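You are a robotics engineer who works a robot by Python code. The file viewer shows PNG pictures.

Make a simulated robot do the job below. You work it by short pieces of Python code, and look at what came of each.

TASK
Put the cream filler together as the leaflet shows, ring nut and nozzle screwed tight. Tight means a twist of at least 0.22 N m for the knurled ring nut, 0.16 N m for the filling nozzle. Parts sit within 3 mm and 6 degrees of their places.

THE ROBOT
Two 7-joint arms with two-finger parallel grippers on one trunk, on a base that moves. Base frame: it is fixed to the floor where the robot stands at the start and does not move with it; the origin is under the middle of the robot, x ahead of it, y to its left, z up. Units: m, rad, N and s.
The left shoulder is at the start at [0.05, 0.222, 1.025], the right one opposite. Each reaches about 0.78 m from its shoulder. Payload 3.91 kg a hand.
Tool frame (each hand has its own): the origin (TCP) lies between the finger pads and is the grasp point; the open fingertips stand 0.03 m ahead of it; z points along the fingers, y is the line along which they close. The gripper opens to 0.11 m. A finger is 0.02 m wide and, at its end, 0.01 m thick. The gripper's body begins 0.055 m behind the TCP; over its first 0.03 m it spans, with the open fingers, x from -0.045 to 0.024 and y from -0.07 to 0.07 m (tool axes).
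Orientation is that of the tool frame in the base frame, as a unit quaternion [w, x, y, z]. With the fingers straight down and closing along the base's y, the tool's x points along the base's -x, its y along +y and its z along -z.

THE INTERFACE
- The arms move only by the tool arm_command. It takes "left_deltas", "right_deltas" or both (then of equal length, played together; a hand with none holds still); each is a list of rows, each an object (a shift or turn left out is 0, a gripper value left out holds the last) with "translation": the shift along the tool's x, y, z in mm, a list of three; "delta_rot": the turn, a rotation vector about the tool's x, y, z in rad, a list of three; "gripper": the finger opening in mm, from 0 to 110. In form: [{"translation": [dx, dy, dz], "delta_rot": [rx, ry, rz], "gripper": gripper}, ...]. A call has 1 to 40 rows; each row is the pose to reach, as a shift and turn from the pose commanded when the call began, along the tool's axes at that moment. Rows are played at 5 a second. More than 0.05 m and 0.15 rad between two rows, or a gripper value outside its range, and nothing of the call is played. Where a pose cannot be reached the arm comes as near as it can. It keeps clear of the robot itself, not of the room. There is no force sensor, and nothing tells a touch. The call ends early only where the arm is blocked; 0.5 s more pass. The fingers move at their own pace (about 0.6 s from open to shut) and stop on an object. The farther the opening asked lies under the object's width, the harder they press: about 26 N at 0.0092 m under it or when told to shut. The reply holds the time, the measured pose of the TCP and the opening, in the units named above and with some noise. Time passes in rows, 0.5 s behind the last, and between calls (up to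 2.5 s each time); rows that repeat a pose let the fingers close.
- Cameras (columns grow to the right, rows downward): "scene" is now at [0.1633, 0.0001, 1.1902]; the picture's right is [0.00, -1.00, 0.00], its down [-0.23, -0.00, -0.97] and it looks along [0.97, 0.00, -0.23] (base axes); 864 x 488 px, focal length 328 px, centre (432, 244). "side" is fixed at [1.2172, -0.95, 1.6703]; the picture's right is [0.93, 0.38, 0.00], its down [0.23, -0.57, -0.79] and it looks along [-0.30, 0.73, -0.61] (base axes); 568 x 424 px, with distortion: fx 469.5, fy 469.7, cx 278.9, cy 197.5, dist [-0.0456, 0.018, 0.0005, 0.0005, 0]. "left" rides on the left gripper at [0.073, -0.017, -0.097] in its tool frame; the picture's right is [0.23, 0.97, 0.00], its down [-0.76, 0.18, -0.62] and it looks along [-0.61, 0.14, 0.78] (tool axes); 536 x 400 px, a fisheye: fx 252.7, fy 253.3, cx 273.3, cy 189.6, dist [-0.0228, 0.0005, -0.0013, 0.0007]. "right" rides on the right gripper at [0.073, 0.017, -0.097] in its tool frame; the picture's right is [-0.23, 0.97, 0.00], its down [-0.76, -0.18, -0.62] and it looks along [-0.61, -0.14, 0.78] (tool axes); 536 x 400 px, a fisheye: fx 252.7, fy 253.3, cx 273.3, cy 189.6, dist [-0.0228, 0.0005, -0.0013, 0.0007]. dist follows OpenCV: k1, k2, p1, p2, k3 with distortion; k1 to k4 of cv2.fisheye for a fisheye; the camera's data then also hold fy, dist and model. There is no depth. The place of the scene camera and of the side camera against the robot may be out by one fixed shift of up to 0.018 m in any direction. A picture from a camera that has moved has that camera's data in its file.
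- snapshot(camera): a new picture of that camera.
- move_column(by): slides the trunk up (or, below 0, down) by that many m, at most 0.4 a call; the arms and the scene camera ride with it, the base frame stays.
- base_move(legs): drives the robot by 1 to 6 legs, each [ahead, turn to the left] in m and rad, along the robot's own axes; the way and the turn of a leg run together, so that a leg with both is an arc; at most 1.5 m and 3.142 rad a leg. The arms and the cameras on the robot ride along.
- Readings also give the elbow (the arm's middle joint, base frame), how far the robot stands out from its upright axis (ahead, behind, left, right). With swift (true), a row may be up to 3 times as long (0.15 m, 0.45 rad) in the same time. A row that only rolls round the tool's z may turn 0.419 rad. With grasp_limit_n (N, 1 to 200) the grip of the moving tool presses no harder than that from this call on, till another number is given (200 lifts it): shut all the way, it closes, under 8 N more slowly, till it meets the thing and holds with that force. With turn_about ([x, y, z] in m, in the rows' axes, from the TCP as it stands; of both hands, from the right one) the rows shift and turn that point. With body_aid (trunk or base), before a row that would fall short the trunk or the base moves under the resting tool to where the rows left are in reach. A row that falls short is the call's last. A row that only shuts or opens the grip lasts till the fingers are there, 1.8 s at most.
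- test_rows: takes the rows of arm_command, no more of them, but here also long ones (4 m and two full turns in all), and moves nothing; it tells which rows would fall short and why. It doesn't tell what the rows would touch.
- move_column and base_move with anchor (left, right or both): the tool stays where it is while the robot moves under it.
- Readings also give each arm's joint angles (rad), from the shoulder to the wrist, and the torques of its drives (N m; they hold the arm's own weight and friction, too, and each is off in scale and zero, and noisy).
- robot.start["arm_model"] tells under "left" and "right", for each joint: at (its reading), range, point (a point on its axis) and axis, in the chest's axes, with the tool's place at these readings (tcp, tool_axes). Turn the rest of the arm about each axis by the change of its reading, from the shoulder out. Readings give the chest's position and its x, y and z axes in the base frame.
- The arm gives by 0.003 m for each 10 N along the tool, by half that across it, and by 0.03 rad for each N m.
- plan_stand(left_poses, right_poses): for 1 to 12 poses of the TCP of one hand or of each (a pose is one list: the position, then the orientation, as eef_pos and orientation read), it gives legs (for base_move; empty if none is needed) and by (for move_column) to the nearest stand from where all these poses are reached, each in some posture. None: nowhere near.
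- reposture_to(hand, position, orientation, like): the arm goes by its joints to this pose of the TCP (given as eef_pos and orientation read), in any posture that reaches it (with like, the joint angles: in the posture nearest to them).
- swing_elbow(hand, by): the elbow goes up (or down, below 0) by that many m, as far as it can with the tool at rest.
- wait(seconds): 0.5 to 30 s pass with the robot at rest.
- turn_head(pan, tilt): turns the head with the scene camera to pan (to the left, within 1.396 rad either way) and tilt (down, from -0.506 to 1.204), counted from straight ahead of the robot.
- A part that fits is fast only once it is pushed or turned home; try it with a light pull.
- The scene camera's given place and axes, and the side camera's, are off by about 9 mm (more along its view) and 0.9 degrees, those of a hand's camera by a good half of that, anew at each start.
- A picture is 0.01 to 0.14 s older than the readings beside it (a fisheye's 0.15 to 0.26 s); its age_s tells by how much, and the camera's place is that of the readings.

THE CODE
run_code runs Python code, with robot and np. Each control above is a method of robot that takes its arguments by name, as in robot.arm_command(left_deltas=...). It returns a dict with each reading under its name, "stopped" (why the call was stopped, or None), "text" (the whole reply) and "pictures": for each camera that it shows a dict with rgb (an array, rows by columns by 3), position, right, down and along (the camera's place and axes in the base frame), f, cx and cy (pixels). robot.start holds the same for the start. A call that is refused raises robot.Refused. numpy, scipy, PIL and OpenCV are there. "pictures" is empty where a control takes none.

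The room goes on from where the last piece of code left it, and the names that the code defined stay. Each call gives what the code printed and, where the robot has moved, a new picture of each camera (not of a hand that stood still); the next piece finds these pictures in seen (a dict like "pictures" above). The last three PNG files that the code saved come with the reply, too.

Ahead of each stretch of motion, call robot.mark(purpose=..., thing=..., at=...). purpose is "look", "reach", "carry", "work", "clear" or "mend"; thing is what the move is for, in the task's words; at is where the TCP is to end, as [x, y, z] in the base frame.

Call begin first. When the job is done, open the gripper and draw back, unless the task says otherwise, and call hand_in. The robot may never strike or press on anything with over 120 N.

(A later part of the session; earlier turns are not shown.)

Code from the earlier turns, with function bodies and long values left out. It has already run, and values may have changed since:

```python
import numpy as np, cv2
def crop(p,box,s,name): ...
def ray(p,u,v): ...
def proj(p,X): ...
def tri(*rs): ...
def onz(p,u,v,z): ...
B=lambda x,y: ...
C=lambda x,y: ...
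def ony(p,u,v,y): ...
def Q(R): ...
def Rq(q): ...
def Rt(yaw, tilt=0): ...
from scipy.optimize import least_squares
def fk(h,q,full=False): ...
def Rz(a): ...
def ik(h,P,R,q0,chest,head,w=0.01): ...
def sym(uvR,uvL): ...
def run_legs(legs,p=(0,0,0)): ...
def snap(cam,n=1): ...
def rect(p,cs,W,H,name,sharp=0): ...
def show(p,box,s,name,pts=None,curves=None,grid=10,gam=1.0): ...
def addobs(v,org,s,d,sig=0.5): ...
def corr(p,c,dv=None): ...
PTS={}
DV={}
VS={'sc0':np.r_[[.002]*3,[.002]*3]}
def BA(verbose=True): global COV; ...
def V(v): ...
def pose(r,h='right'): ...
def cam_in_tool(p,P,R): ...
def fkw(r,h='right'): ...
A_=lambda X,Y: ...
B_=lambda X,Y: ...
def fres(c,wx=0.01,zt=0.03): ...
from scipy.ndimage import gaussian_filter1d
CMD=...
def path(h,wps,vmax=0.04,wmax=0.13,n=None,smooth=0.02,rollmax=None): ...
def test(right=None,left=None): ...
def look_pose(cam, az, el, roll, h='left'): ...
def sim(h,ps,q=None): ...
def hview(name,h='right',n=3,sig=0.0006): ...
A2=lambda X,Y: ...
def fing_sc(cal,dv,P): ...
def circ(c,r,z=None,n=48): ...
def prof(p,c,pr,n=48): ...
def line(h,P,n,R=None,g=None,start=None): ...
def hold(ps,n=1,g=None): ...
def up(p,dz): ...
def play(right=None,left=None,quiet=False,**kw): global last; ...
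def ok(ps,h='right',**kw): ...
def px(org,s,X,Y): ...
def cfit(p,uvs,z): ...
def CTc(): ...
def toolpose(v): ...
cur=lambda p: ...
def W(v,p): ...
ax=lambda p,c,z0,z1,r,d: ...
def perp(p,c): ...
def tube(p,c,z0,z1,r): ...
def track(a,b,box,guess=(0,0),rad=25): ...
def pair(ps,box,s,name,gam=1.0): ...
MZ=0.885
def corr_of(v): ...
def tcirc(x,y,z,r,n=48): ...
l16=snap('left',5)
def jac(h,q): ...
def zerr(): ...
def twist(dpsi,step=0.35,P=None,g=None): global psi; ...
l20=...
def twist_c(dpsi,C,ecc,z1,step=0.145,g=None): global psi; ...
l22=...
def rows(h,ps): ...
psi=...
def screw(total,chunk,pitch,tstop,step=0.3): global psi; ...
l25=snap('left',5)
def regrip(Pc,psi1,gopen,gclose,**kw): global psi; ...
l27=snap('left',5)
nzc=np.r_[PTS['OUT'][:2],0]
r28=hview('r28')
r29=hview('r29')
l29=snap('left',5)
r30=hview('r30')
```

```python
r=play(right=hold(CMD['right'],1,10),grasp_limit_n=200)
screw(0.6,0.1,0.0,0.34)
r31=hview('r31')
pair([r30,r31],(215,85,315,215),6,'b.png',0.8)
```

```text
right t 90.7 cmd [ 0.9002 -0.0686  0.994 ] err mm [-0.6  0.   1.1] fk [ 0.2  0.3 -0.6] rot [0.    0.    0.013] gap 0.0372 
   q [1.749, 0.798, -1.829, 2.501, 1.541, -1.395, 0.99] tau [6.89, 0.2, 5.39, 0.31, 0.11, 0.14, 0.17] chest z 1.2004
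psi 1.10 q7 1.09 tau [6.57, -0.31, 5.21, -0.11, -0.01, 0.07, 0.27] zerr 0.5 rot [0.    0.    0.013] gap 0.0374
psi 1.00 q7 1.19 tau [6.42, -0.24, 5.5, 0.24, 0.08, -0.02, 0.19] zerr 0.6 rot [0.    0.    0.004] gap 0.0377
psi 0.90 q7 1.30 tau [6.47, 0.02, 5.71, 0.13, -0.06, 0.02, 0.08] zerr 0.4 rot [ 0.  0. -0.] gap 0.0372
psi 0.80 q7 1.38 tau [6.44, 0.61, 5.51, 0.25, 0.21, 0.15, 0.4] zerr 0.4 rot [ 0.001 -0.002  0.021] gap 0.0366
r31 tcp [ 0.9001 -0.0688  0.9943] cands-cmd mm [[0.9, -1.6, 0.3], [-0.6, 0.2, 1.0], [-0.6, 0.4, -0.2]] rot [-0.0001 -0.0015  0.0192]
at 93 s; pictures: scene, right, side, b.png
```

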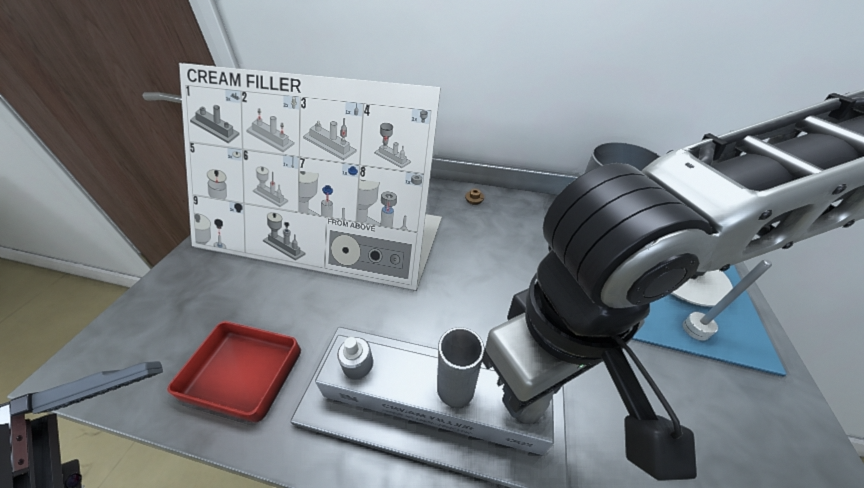

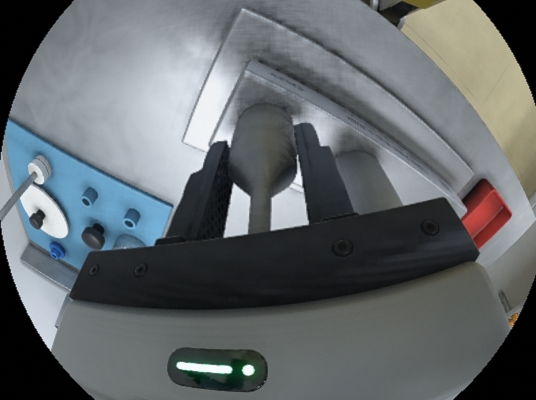

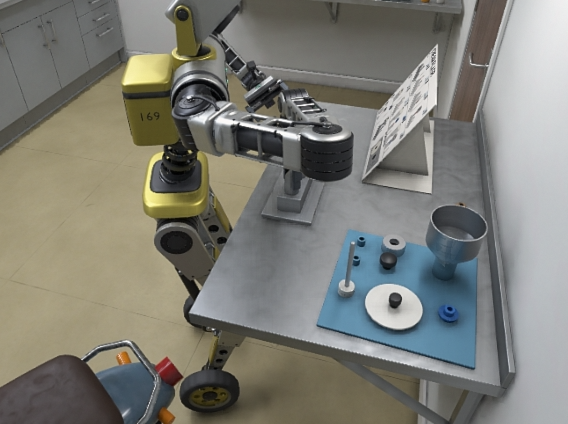

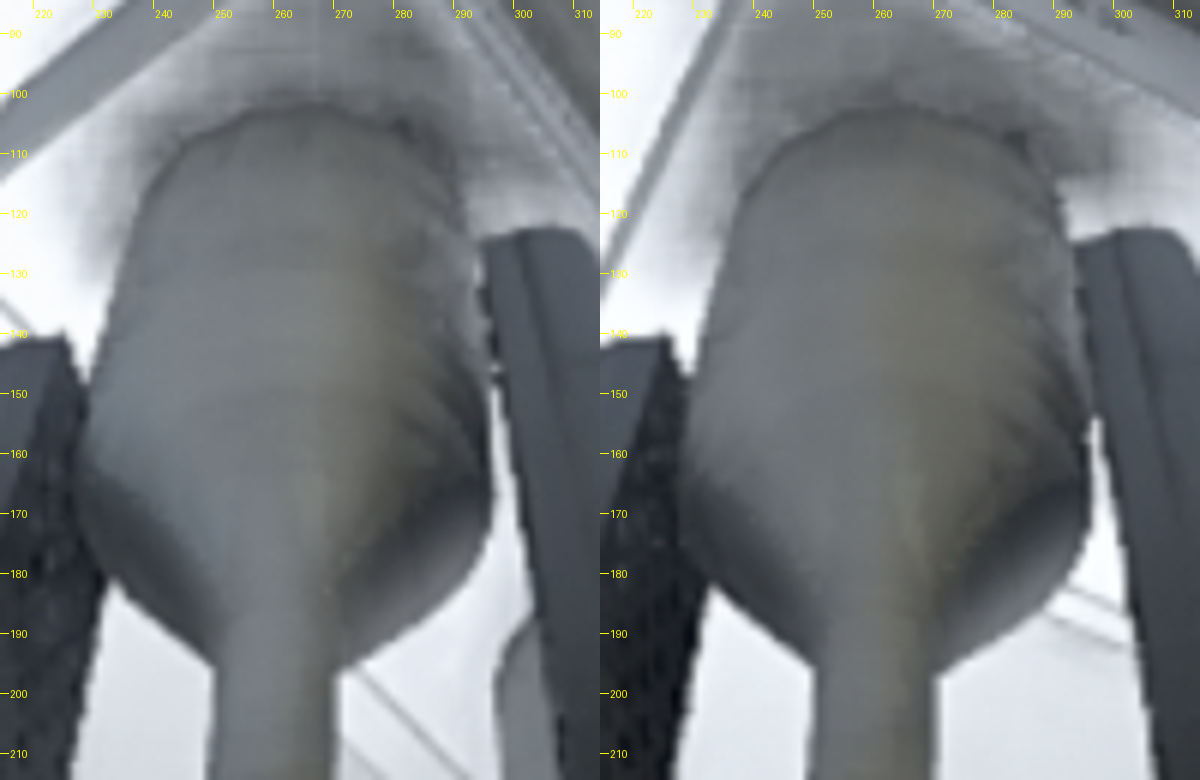

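```python
def fitcirc3(obs,x0,fixz=None):
    def f(x):
        res=[]
        for v,uvs in obs:
            p=V(v); c=proj(p,circ(x[:3],x[3],n=720))
            for uv in uvs:
                d=np.linalg.norm(c-uv,axis=1); i=d.argmin(); t=c[(i+1)%720]-c[i-1]; t/=np.linalg.norm(t); e=uv-c[i]; res.append(t[0]*e[1]-t[1]*e[0])
        if fixz is not None: res.append((x[2]-fixz)*1e4)
        return res
    s=least_squares(f,x0,x_scale=1e-3); return s.x,np.round(s.fun,2)
rim=[('sc2',[px((540,130),5,*q) for q in [(262,127),(300,83),(385,69),(480,85),(580,127),(633,190),(600,228),(525,246),(420,232),(320,190)]]),
     ('sd1',[px((250,110),5,*q) for q in [(906,535),(935,493),(1010,474),(1100,493),(1165,540),(1185,590),(1150,642),(1080,655),(1000,638),(935,595)]])]
hp,e=fitcirc3(rim,[1.29,-.155,1.03,.054]); print(hp,e)
hc=np.r_[hp[:2],MZ]; Hh=hp[2]-MZ
hprof=[(hp[3],Hh),(hp[3]+.001,Hh-.058),(.0225,Hh-.098),(.0225,0)]
show(V('sc2'),(570,135,680,245),9,'a.png',curves=prof(V('sc2'),hc,hprof))
show(V('sd1'),(415,195,495,290),10,'b.png',curves=prof(V('sd1'),hc,hprof))
show(V('sc0'),(440,200,500,262),14,'c.png',curves=prof(V('sc0'),hc,hprof))
```

```text
[ 1.2957 -0.1518  1.0357  0.0545] [ 0.09 -0.66 -0.03 -0.21 -0.06  0.19 -0.81  0.06  0.01 -0.22  0.35 -0.06  0.22  0.46  0.25 -0.11  0.17  0.23  0.29  0.06]
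at 93 s; pictures: a.png, b.png, c.png
```

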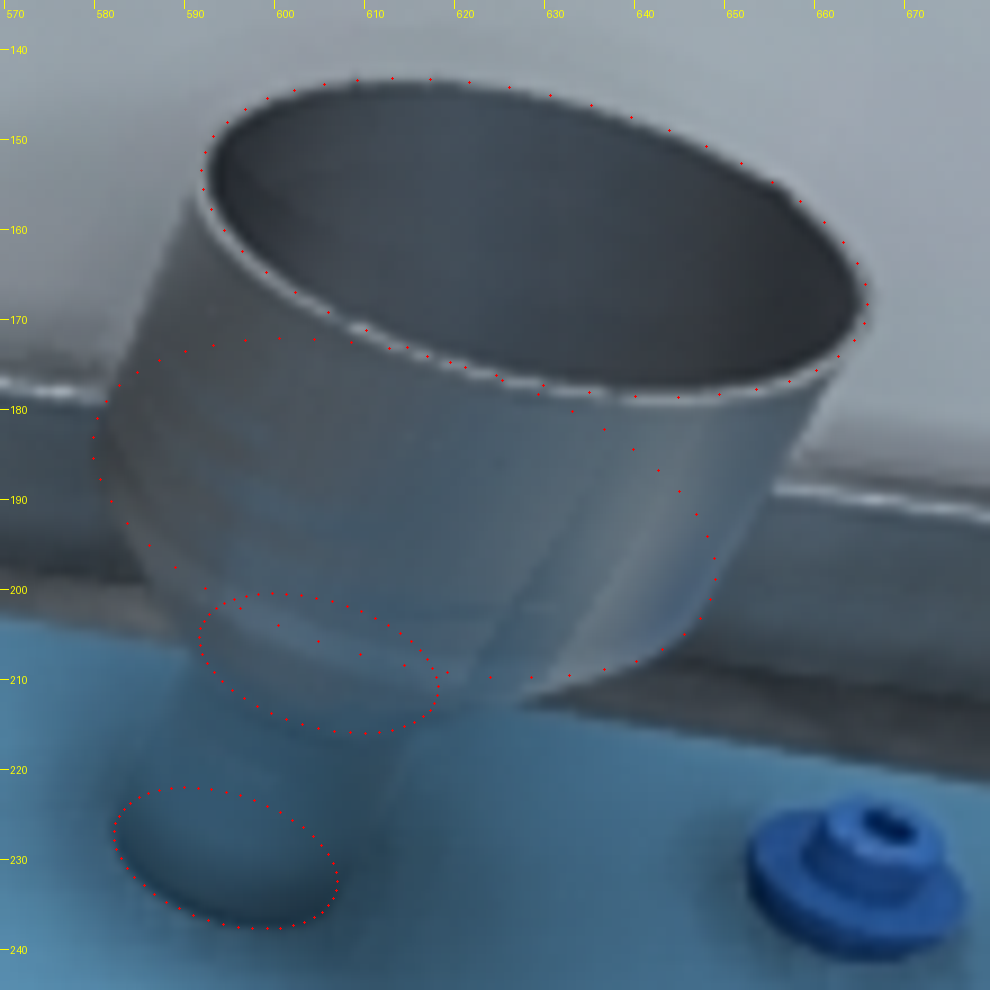

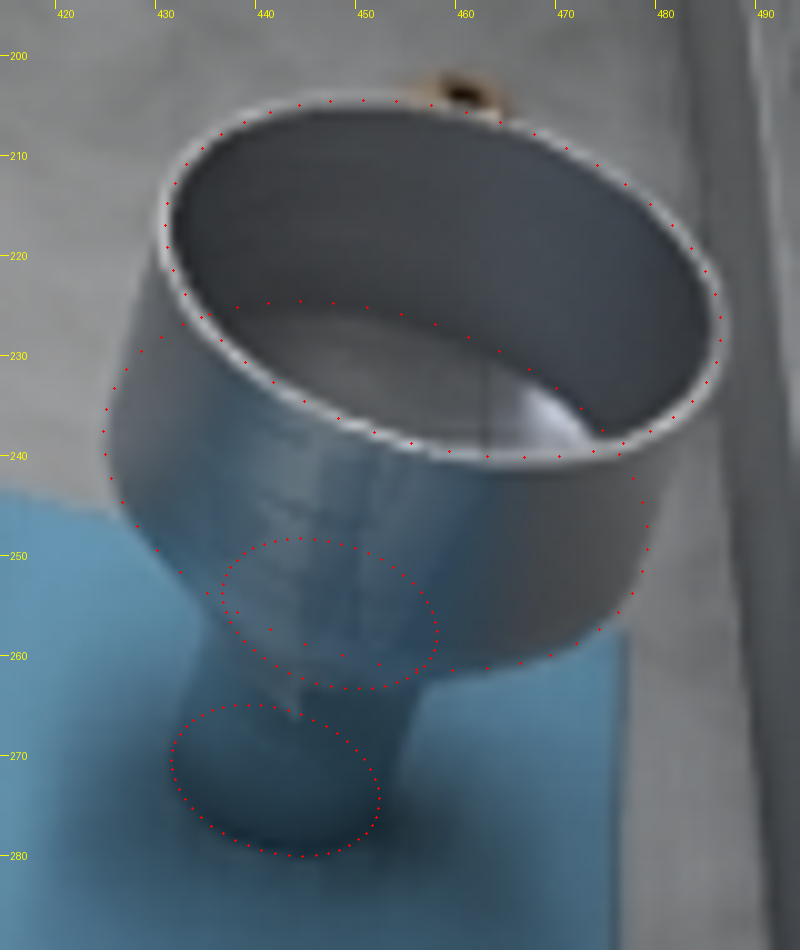

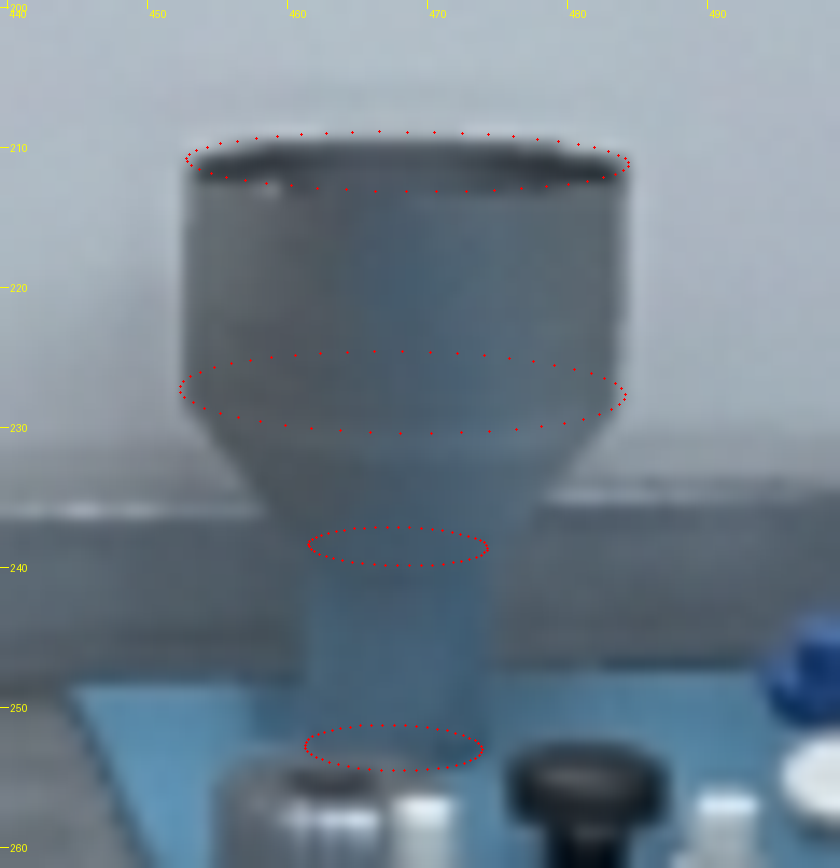

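```python
P1=CMD['right'][0].copy(); R=CMD['right'][1]
robot.mark(purpose="clear",thing="filling nozzle",at=[P1[0],P1[1],1.10])
RH=Rt(1.7); H=np.r_[hp[:2],1.08]+RH@[0,0.0537,0]
sv=CMD['right']; CMD['right']=[P1,R,50]
ps=path('right',[(up(P1,0.115),R,50),((1.05,-0.10,1.135),Rt(1.15),42),((1.215,-0.152,1.125),Rt(1.62),34),(H,RH,32)],smooth=0.012); CMD['right']=sv
print(np.array([p[0] for p in ps]))
if ok([(P1,R,50)]+ps):
    r=play(right=[(P1,R,50)],quiet=True)
    robot.mark(purpose="reach",thing="hopper",at=[H[0],H[1],1.025])
    r=play(right=ps)
    r32=hview('r32'); l32=snap('left',5); sc32=snap('scene',3)
    show(V('r32'),(60,20,440,260),4,'a.png',pts=proj(V('r32'),[PTS[k] for k in PTS]),curves=prof(V('r32'),hc,hprof,96))
    show(W('l2',l32),(280,30,345,115),11,'b.png')
```

```text
[[ 0.9002 -0.0686  1.0062]
 [ 0.9002 -0.0686  1.04  ]
 [ 0.9002 -0.0686  1.0767]
 [ 0.9074 -0.0701  1.1074]
 [ 0.9401 -0.077   1.1159]
 [ 0.9756 -0.0844  1.1221]
 [ 1.0111 -0.0918  1.1282]
 [ 1.0466 -0.0996  1.1337]
 [ 1.0817 -0.11    1.1331]
 [ 1.1167 -0.121   1.131 ]
 [ 1.1517 -0.1321  1.1288]
 [ 1.1868 -0.1431  1.1267]
 [ 1.2178 -0.1525  1.1173]
 [ 1.2361 -0.1571  1.0904]
 [ 1.2424 -0.1587  1.08  ]]
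right t 96.8 cmd [ 1.2424 -0.1587  1.08  ] err mm [-0.2 -0.  -0.1] fk [-1.   0.2 -1. ] rot [ 0.003 -0.003 -0.003] gap 0.032 
   q [1.763, 0.965, -1.632, 1.286, 1.649, -1.693, -0.867] tau [10.05, -1.28, 7.12, 0.32, -0.11, 0.1, -0.02] chest z 1.1976
r32 tcp [ 1.2423 -0.1591  1.0795] cands-cmd mm [[0.7, -1.8, -0.9], [-0.2, -0.0, -0.1], [-1.0, 0.2, -1.0]] rot [ 0.0015 -0.0022 -0.0009]
at 97 s; pictures: scene, right, side, a.png, b.png
```

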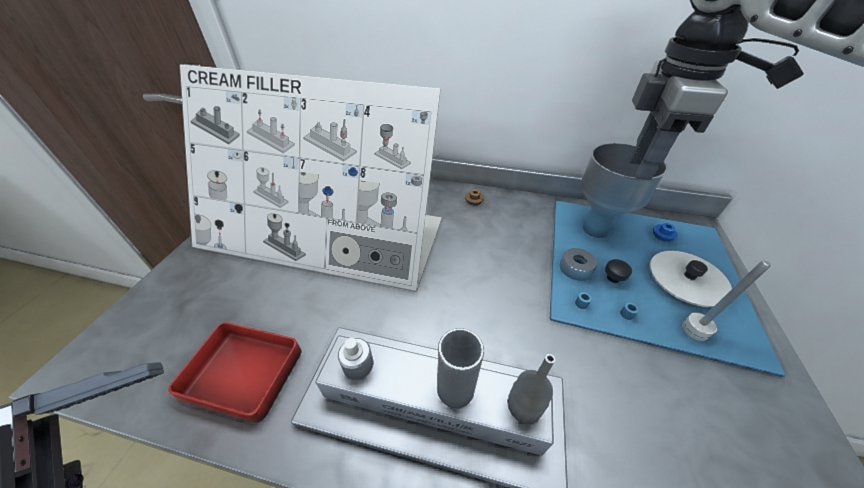

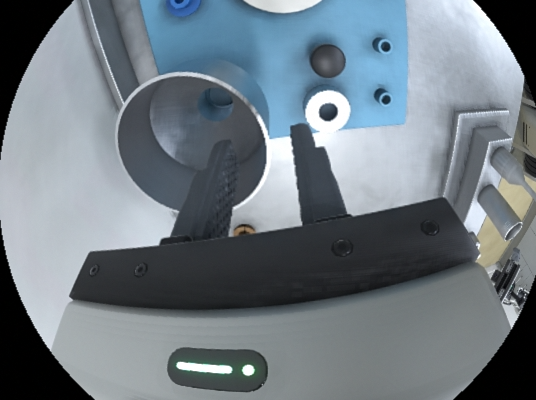

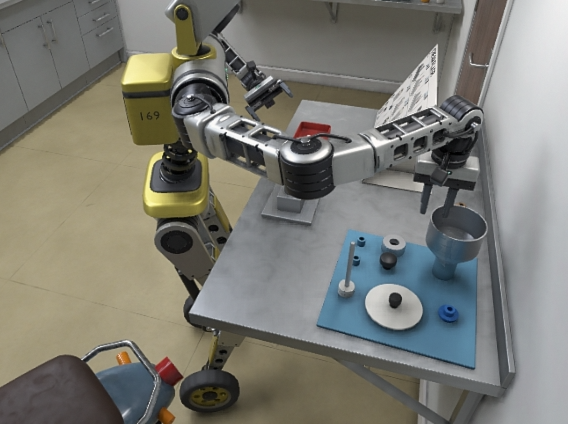

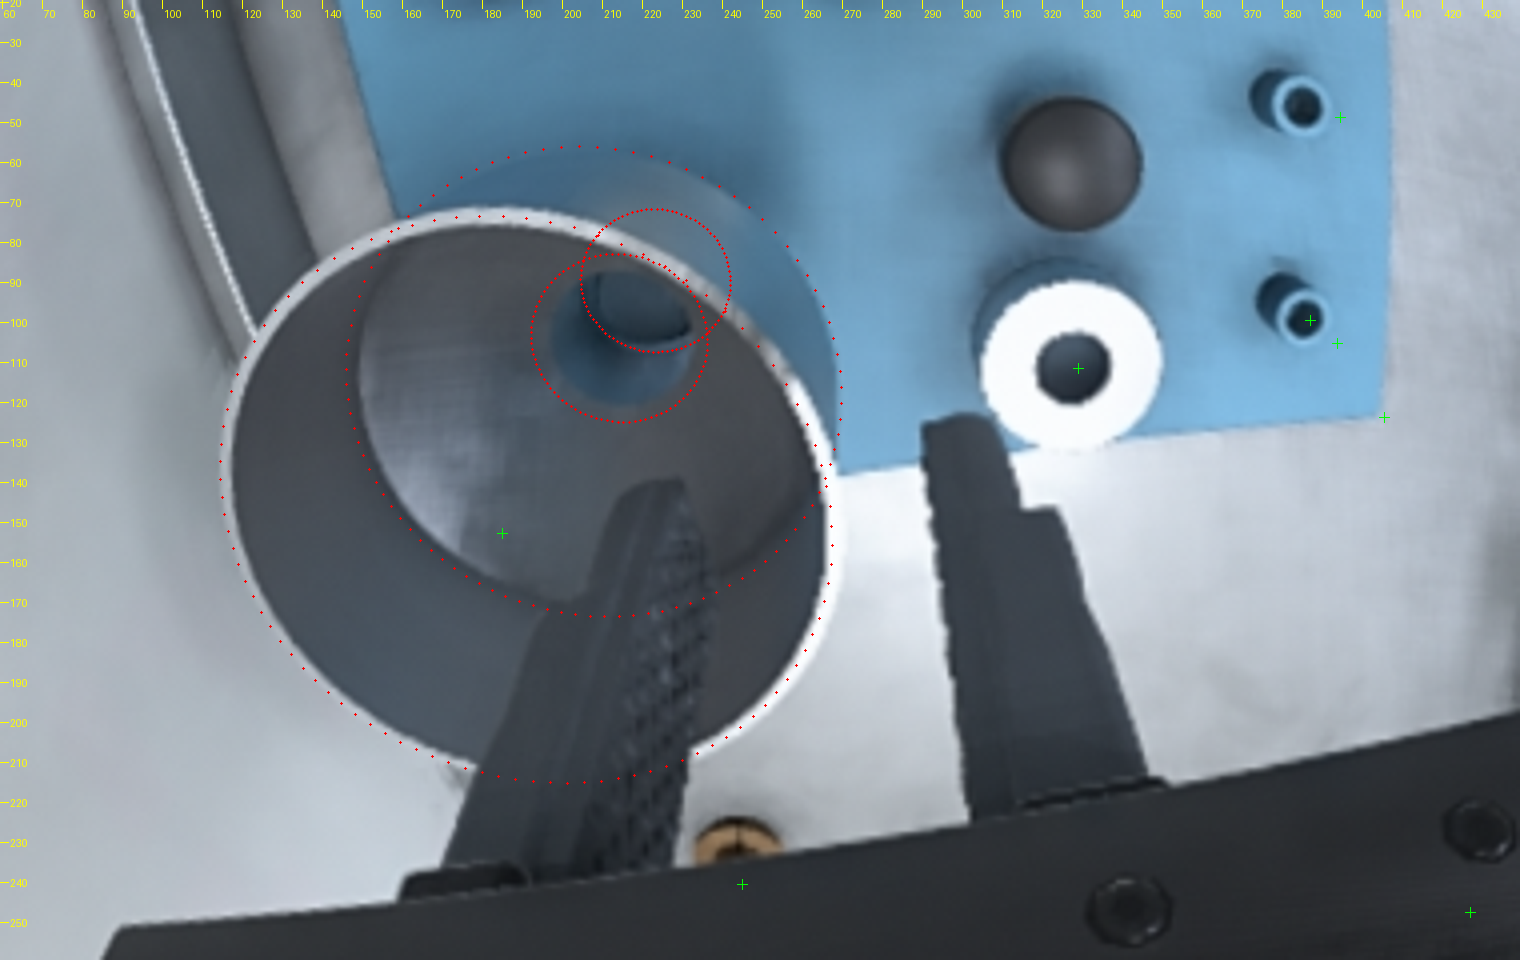

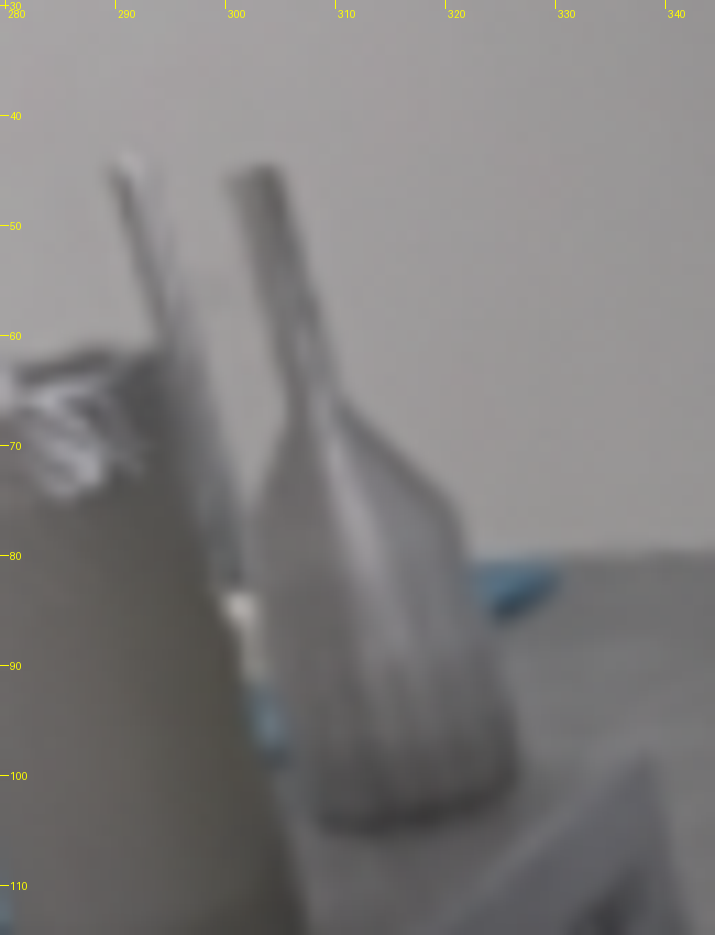

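```python
def edge_pts(p,curve,half=4,pol=0,ch=None,minmag=4):
    """refine points of a closed image curve along its normals; pol=+1: brighter outward"""
    from scipy.ndimage import map_coordinates
    g=p['rgb'].astype(float); g=g.mean(2) if ch is None else g@np.array(ch,float)
    c=np.array(curve); t=np.roll(c,-1,0)-np.roll(c,1,0); t/=np.linalg.norm(t,axis=1)[:,None]; n=np.c_[t[:,1],-t[:,0]]
    if ((c-c.mean(0))*n).sum()<0: n=-n
    s=np.arange(-half,half+.01,.25); out=[]
    for a,b in zip(c,n):
        v=map_coordinates(g,[a[1]+s*b[1],a[0]+s*b[0]],order=3,mode='nearest',prefilter=True); d=np.gradient(gaussian_filter1d(v,2),.25)
        d=np.abs(d) if pol==0 else d*pol; i=d.argmax()
        out.append(a+s[i]*b if d[i]>minmag and 0<i<len(s)-1 else [np.nan,np.nan])
    return np.array(out)
def rfit(p,uvs,z):
    Q_=np.array([onz(p,*uv,z)[:2] for uv in uvs if np.isfinite(uv).all()]); x0=np.r_[np.median(Q_,0),0]; x0[2]=np.median(np.linalg.norm(Q_-x0[:2],axis=1))
    s=least_squares(lambda x:np.linalg.norm(Q_-x[:2],axis=1)-x[2],x0,loss='cauchy',f_scale=0.0003,x_scale=1e-3)
    return np.r_[s.x[:2],z],s.x[2],int((np.abs(s.fun)<.0005).sum()),len(Q_)
addobs('r32',(60,20),4,dict(nut=(1073,369),st1=(1304,318),matFL=(1381,416),st2=(1302,106)),0.4); addobs('r15',(400,45),7,dict(st2=(352,727)),0.5); VS['r32']=np.r_[[.003]*3,[.002]*3]
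BA(False); print(corr_of('r32'))
p=V('r32'); e=edge_pts(p,proj(p,circ(hp[:3],.053,n=60)),3,1); ci,ri,*n=rfit(p,e,hp[2]); print(ci,ri,n)
e2=edge_pts(p,proj(p,circ(hp[:3],.0557,n=60)),2,-1); co,ro,*n=rfit(p,e2,hp[2]); print(co,ro,n)
T,Rr=toolpose('r32'); print('hopper in tool',Rr.T@(ci-T))
```

```text
[-0.0011 -0.0005 -0.0001]
[ 1.2941 -0.1518  1.0357] 0.05296212011296344 [52, 52]
[ 1.2943 -0.1518  1.0357] 0.05555277170660628 [39, 43]
hopper in tool [-0.0005 -0.0532  0.0443]
at 97 s; pictures: none, as the robot has not moved
```

```python
G=CMD['right'][0]+RH@[0.0003,0.0007,0.056]; print(G)
ps=[(up(G,dz),RH,32) for dz in (0.04,0.018,0.004,0)]; ps+=hold(ps[-1],2,0)
r=play(right=ps); r33=hview('r33'); DV['r33']=DV['r32']
def hop_in_tool(r_,z,c0=(0,-.0539)):
    p=CTc(); p['rgb']=r_['rgb']
    e=edge_pts(p,proj(p,circ([c0[0],c0[1],z],.053,n=90)),5,1); return rfit(p,e,z)
print(hop_in_tool(r33,-0.0117))
show(r33,(20,40,340,290),4,'a.png',curves=[tcirc(0,-.0539,z,r_,96) for z,r_ in [(-.0117,.053),(.048,.053),(.048,.0556),(.088,.0185)]])
```

```text
[ 1.2418 -0.1591  1.024 ]
right t 98.6 cmd [ 1.2418 -0.1591  1.024 ] err mm [ 0.3 -0.1  0. ] fk [-1.1  0.7 -0.2] rot [ 0.  0. -0.] gap 0.004 
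   q [1.677, 0.984, -1.682, 1.321, 1.634, -1.562, -0.857] tau [9.99, -0.62, 7.55, 0.19, -0.1, -0.05, -0.05] chest z 1.1976
r33 tcp [ 1.2416 -0.1592  1.024 ] cands-cmd mm [[0.1, -0.9, 0.2], [0.3, -0.1, 0.0], [-1.1, 0.7, -0.2]] rot [ 0.0013  0.0002 -0.0004]
(array([-0.0007, -0.0532, -0.0117]), np.float64(0.05325558345772792), 48, 57)
at 99 s; pictures: scene, right, side, a.png
```

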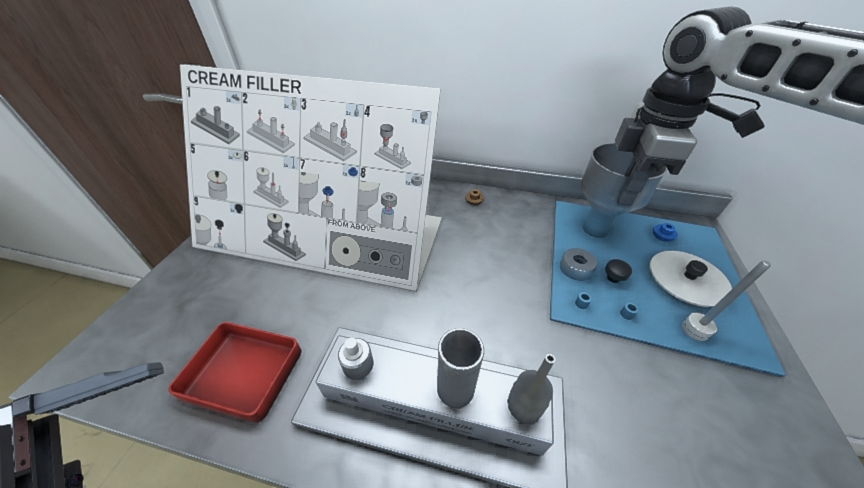

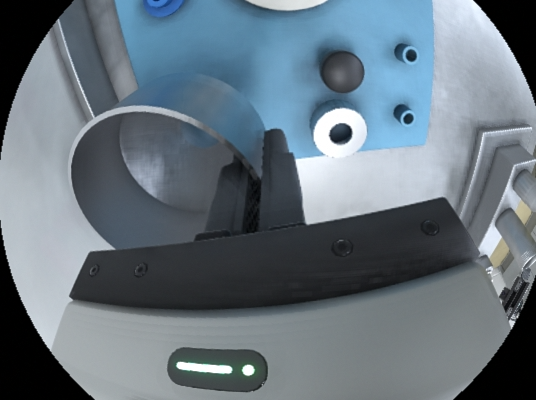

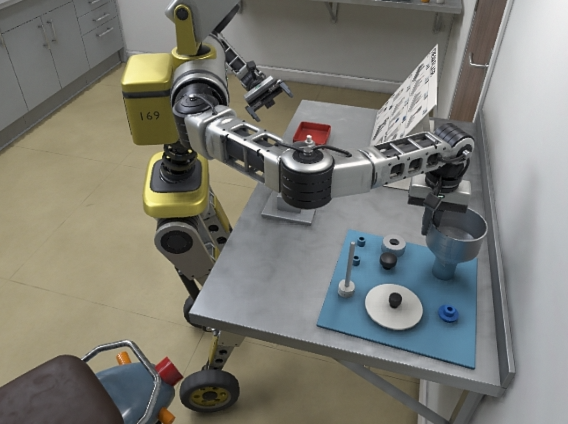

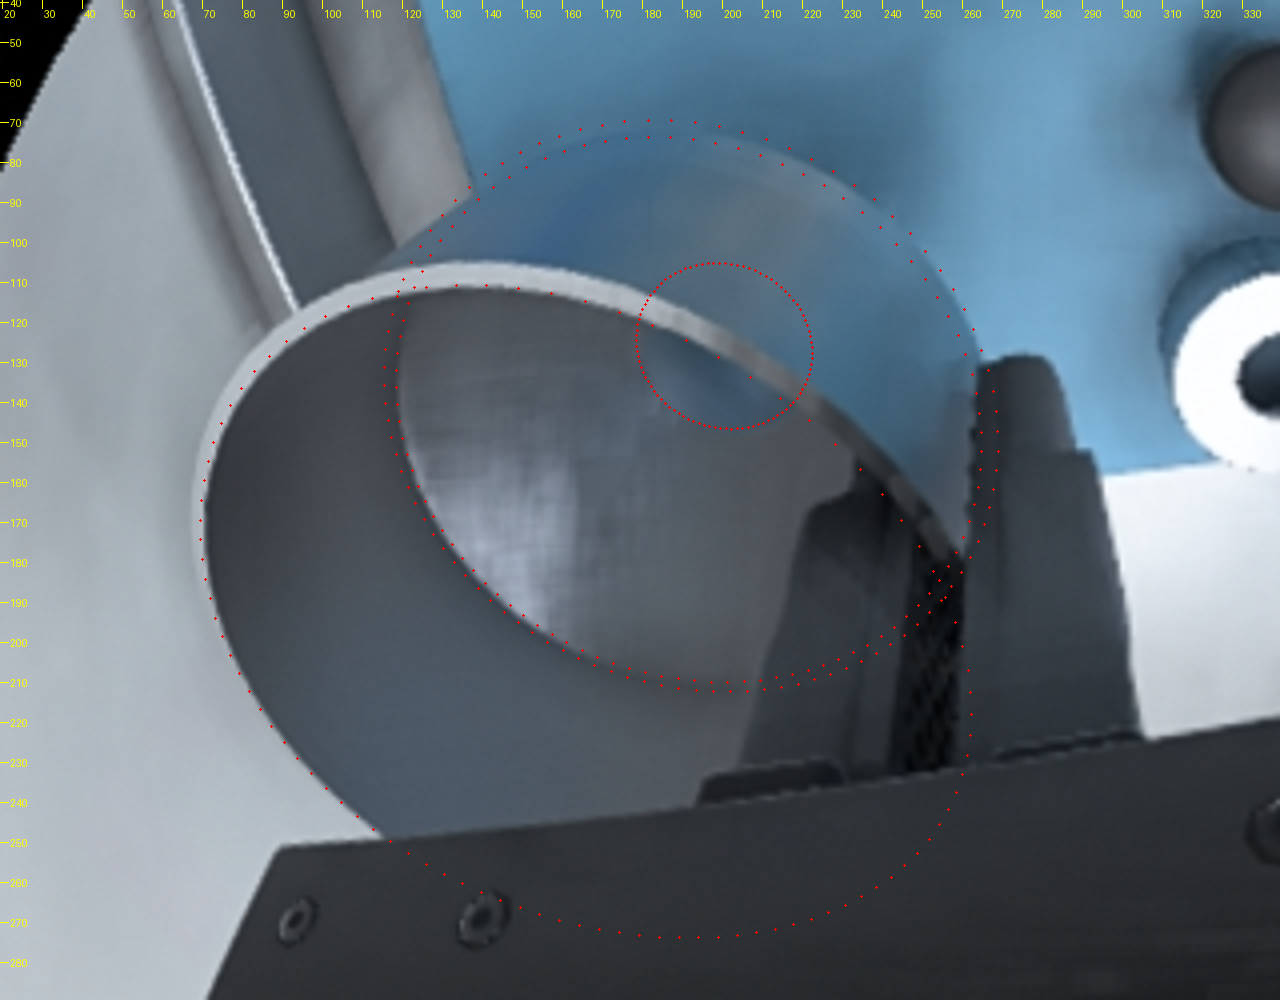

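```python
RI=Rt(2.9); H=np.r_[PTS['IN'][:2],1.138]+RI@[0.0,0.0535,0]-[0.002,-0.0005,0]
sv=CMD['right']; CMD['right']=[up(G,0.008),RH,0]
ps=[(up(G,0.008),RH,0)]+path('right',[(up(G,0.075),RH,0),((1.08,-0.06,1.175),Rt(2.25),0),((0.90,0.055,1.18),Rt(2.85),0),(H,RI,0)],vmax=0.035,smooth=0.018); CMD['right']=sv
robot.mark(purpose="carry",thing="hopper to the IN port",at=[H[0],H[1],1.078])
if ok(ps) and ok(ps+[(up(H,-.03),RI,0),(up(H,-.065),RI,0)]):
    r=play(right=ps)
    r34=hview('r34'); l34=snap('left',5); sc34=snap('scene',3); sd34=snap('side',4)
    print(hop_in_tool(r34,-0.0117))
    c=PTS['IN']
    show(W('l2',l34),(150,10,290,175),6,'a.png',curves=tube(V('l2'),c,c[2]+.02,c[2]+.08,.0225)+tube(V('l2'),c,c[2]-.03,c[2],.0175)+tube(V('l2'),c,c[2]+.12,c[2]+.18,.0556))
    show(W('sc2',sc34),(260,170,440,390),5,'b.png',curves=tube(V('sc2'),c,c[2]+.02,c[2]+.08,.0225)+tube(V('sc2'),c,c[2]+.12,c[2]+.18,.0556))
    show(V('r34'),(0,0,536,280),3,'c.png',pts=proj(V('r34'),[PTS[k] for k in PTS]),grid=20)
```

```text
right t 102.9 cmd [0.8653 0.0685 1.138 ] err mm [ 0.1  0.5 -0.5] fk [-0.4 -1.4  0.6] rot [-0.004  0.    -0.005] gap 0.004 
   q [1.93, 0.284, -1.449, 1.988, 1.981, -1.632, -0.649] tau [8.98, 1.66, 8.5, -1.4, -0.23, 0.25, -0.02] chest z 1.1997
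r34 tcp [0.8653 0.0681 1.1383] cands-cmd mm [[0.2, -0.7, 1.1], [0.1, 0.5, -0.5], [-0.4, -1.4, 0.6]] rot [-0.0066  0.0003 -0.003 ]
(array([-0.0006, -0.0532, -0.0117]), np.float64(0.05337164026245363), 51, 59)
at 103 s; pictures: scene, right, side, a.png, b.png, c.png
```

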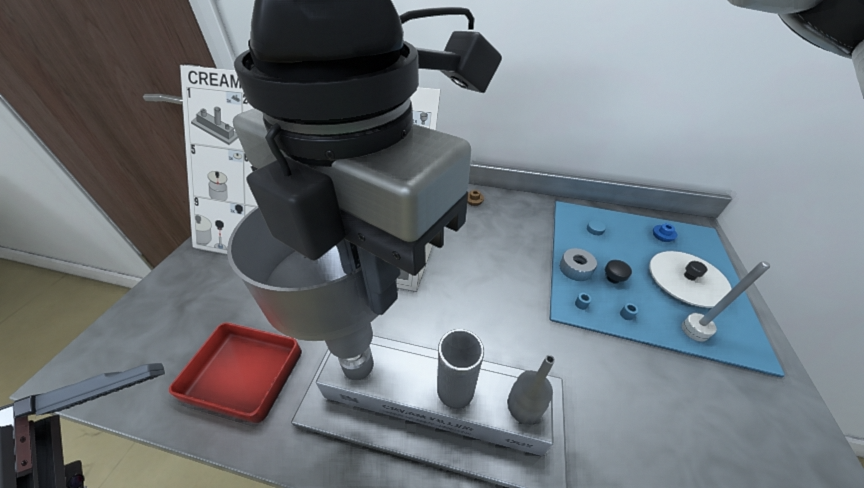

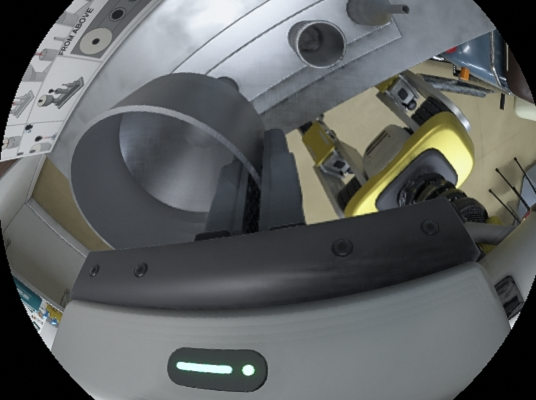

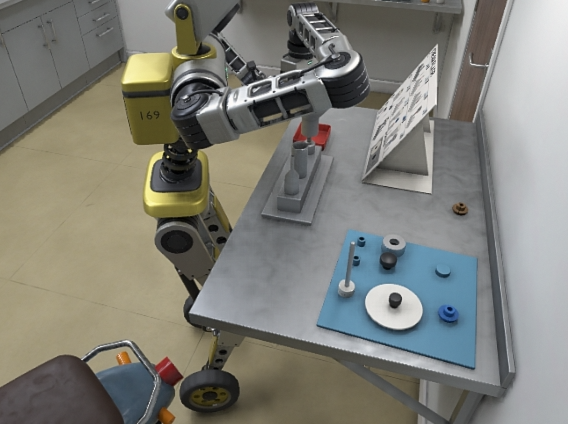

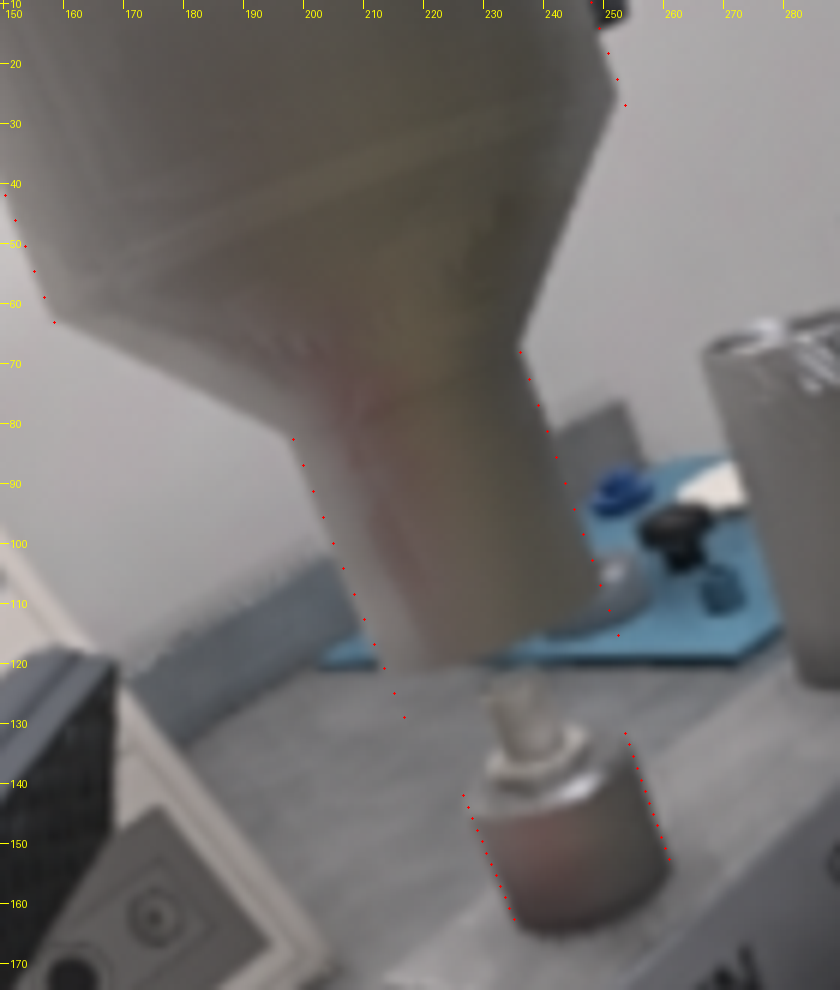

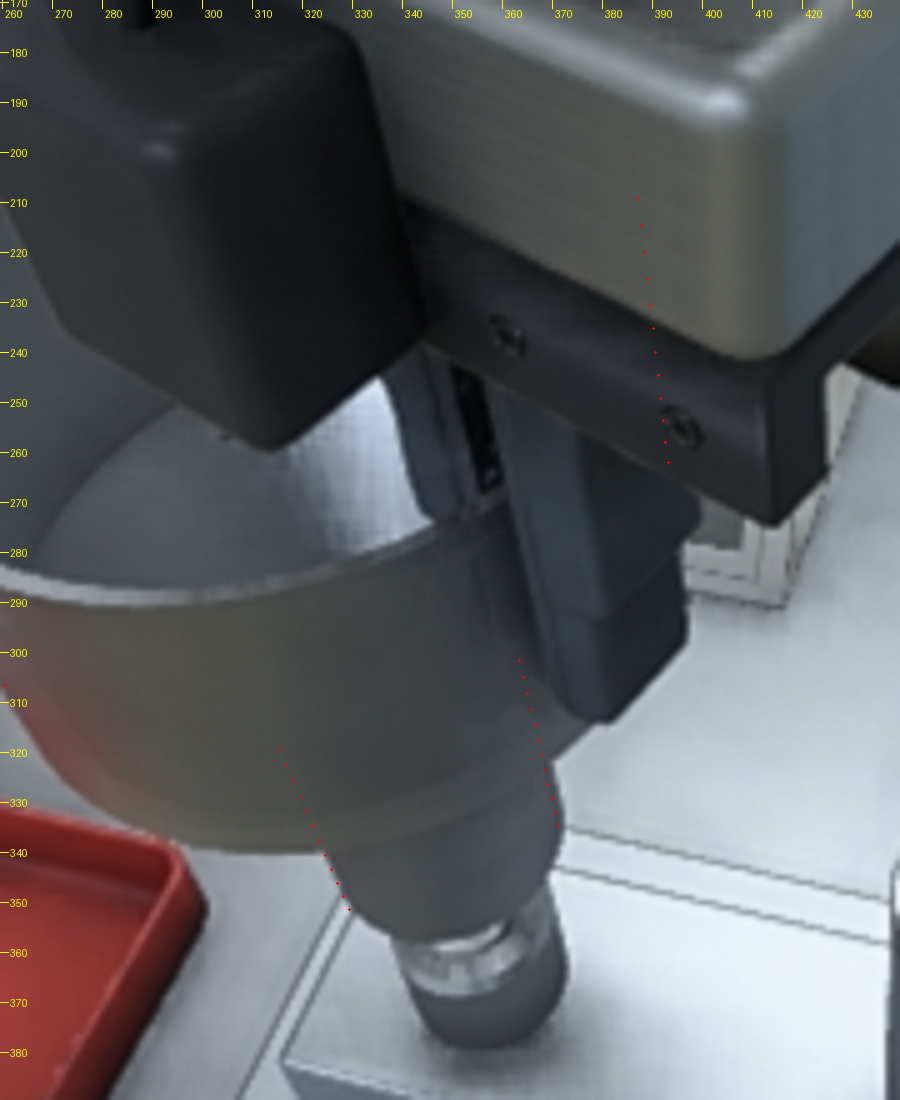

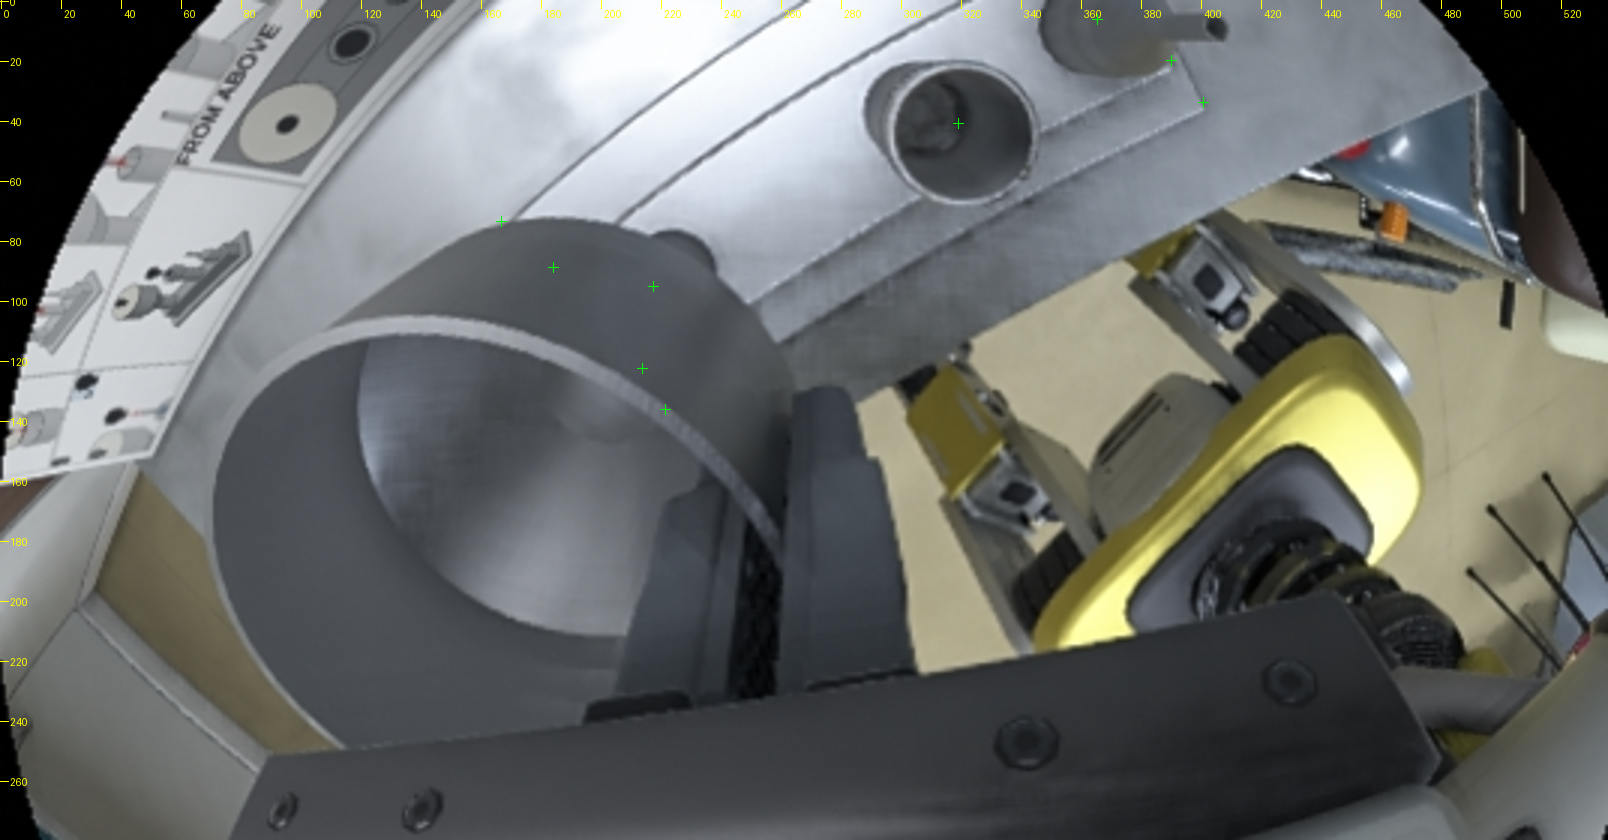

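```python
P1=CMD['right'][0]+[-0.0003,-0.0005,0]
ps=[(up(P1,-d),RI,0) for d in (0.008,0.02,0.029,0.035,0.041,0.047)]
r=play(right=ps); r35=hview('r35'); l35=snap('left',5); sc35=snap('scene',3)
print(hop_in_tool(r35,-0.0117))
show(W('l2',l35),(185,60,290,175),8,'a.png',curves=tube(V('l2'),c,c[2]-.03,c[2]+.04,.0225))
show(W('sc2',sc35),(300,300,400,395),8,'b.png',curves=tube(V('sc2'),c,c[2]-.03,c[2]+.04,.0225))
```

```text
right t 104.5 cmd [0.865 0.068 1.091] err mm [-0.3 -0.1  0. ] fk [-0.6 -1.7  0.4] rot [ 0.004 -0.002 -0.003] gap 0.004 
   q [1.847, 0.29, -1.525, 2.059, 1.861, -1.555, -0.614] tau [9.1, 1.31, 8.39, -0.93, -0.17, -0.09, -0.05] chest z 1.1997
r35 tcp [0.8646 0.0676 1.0913] cands-cmd mm [[-0.7, -0.0, 1.0], [-0.3, -0.1, 0.0], [-0.6, -1.7, 0.4]] rot [ 0.0018 -0.0025 -0.002 ]
(array([-0.0007, -0.0532, -0.0117]), np.float64(0.05342556899596086), 49, 57)
at 104 s; pictures: scene, right, side, a.png, b.png
```

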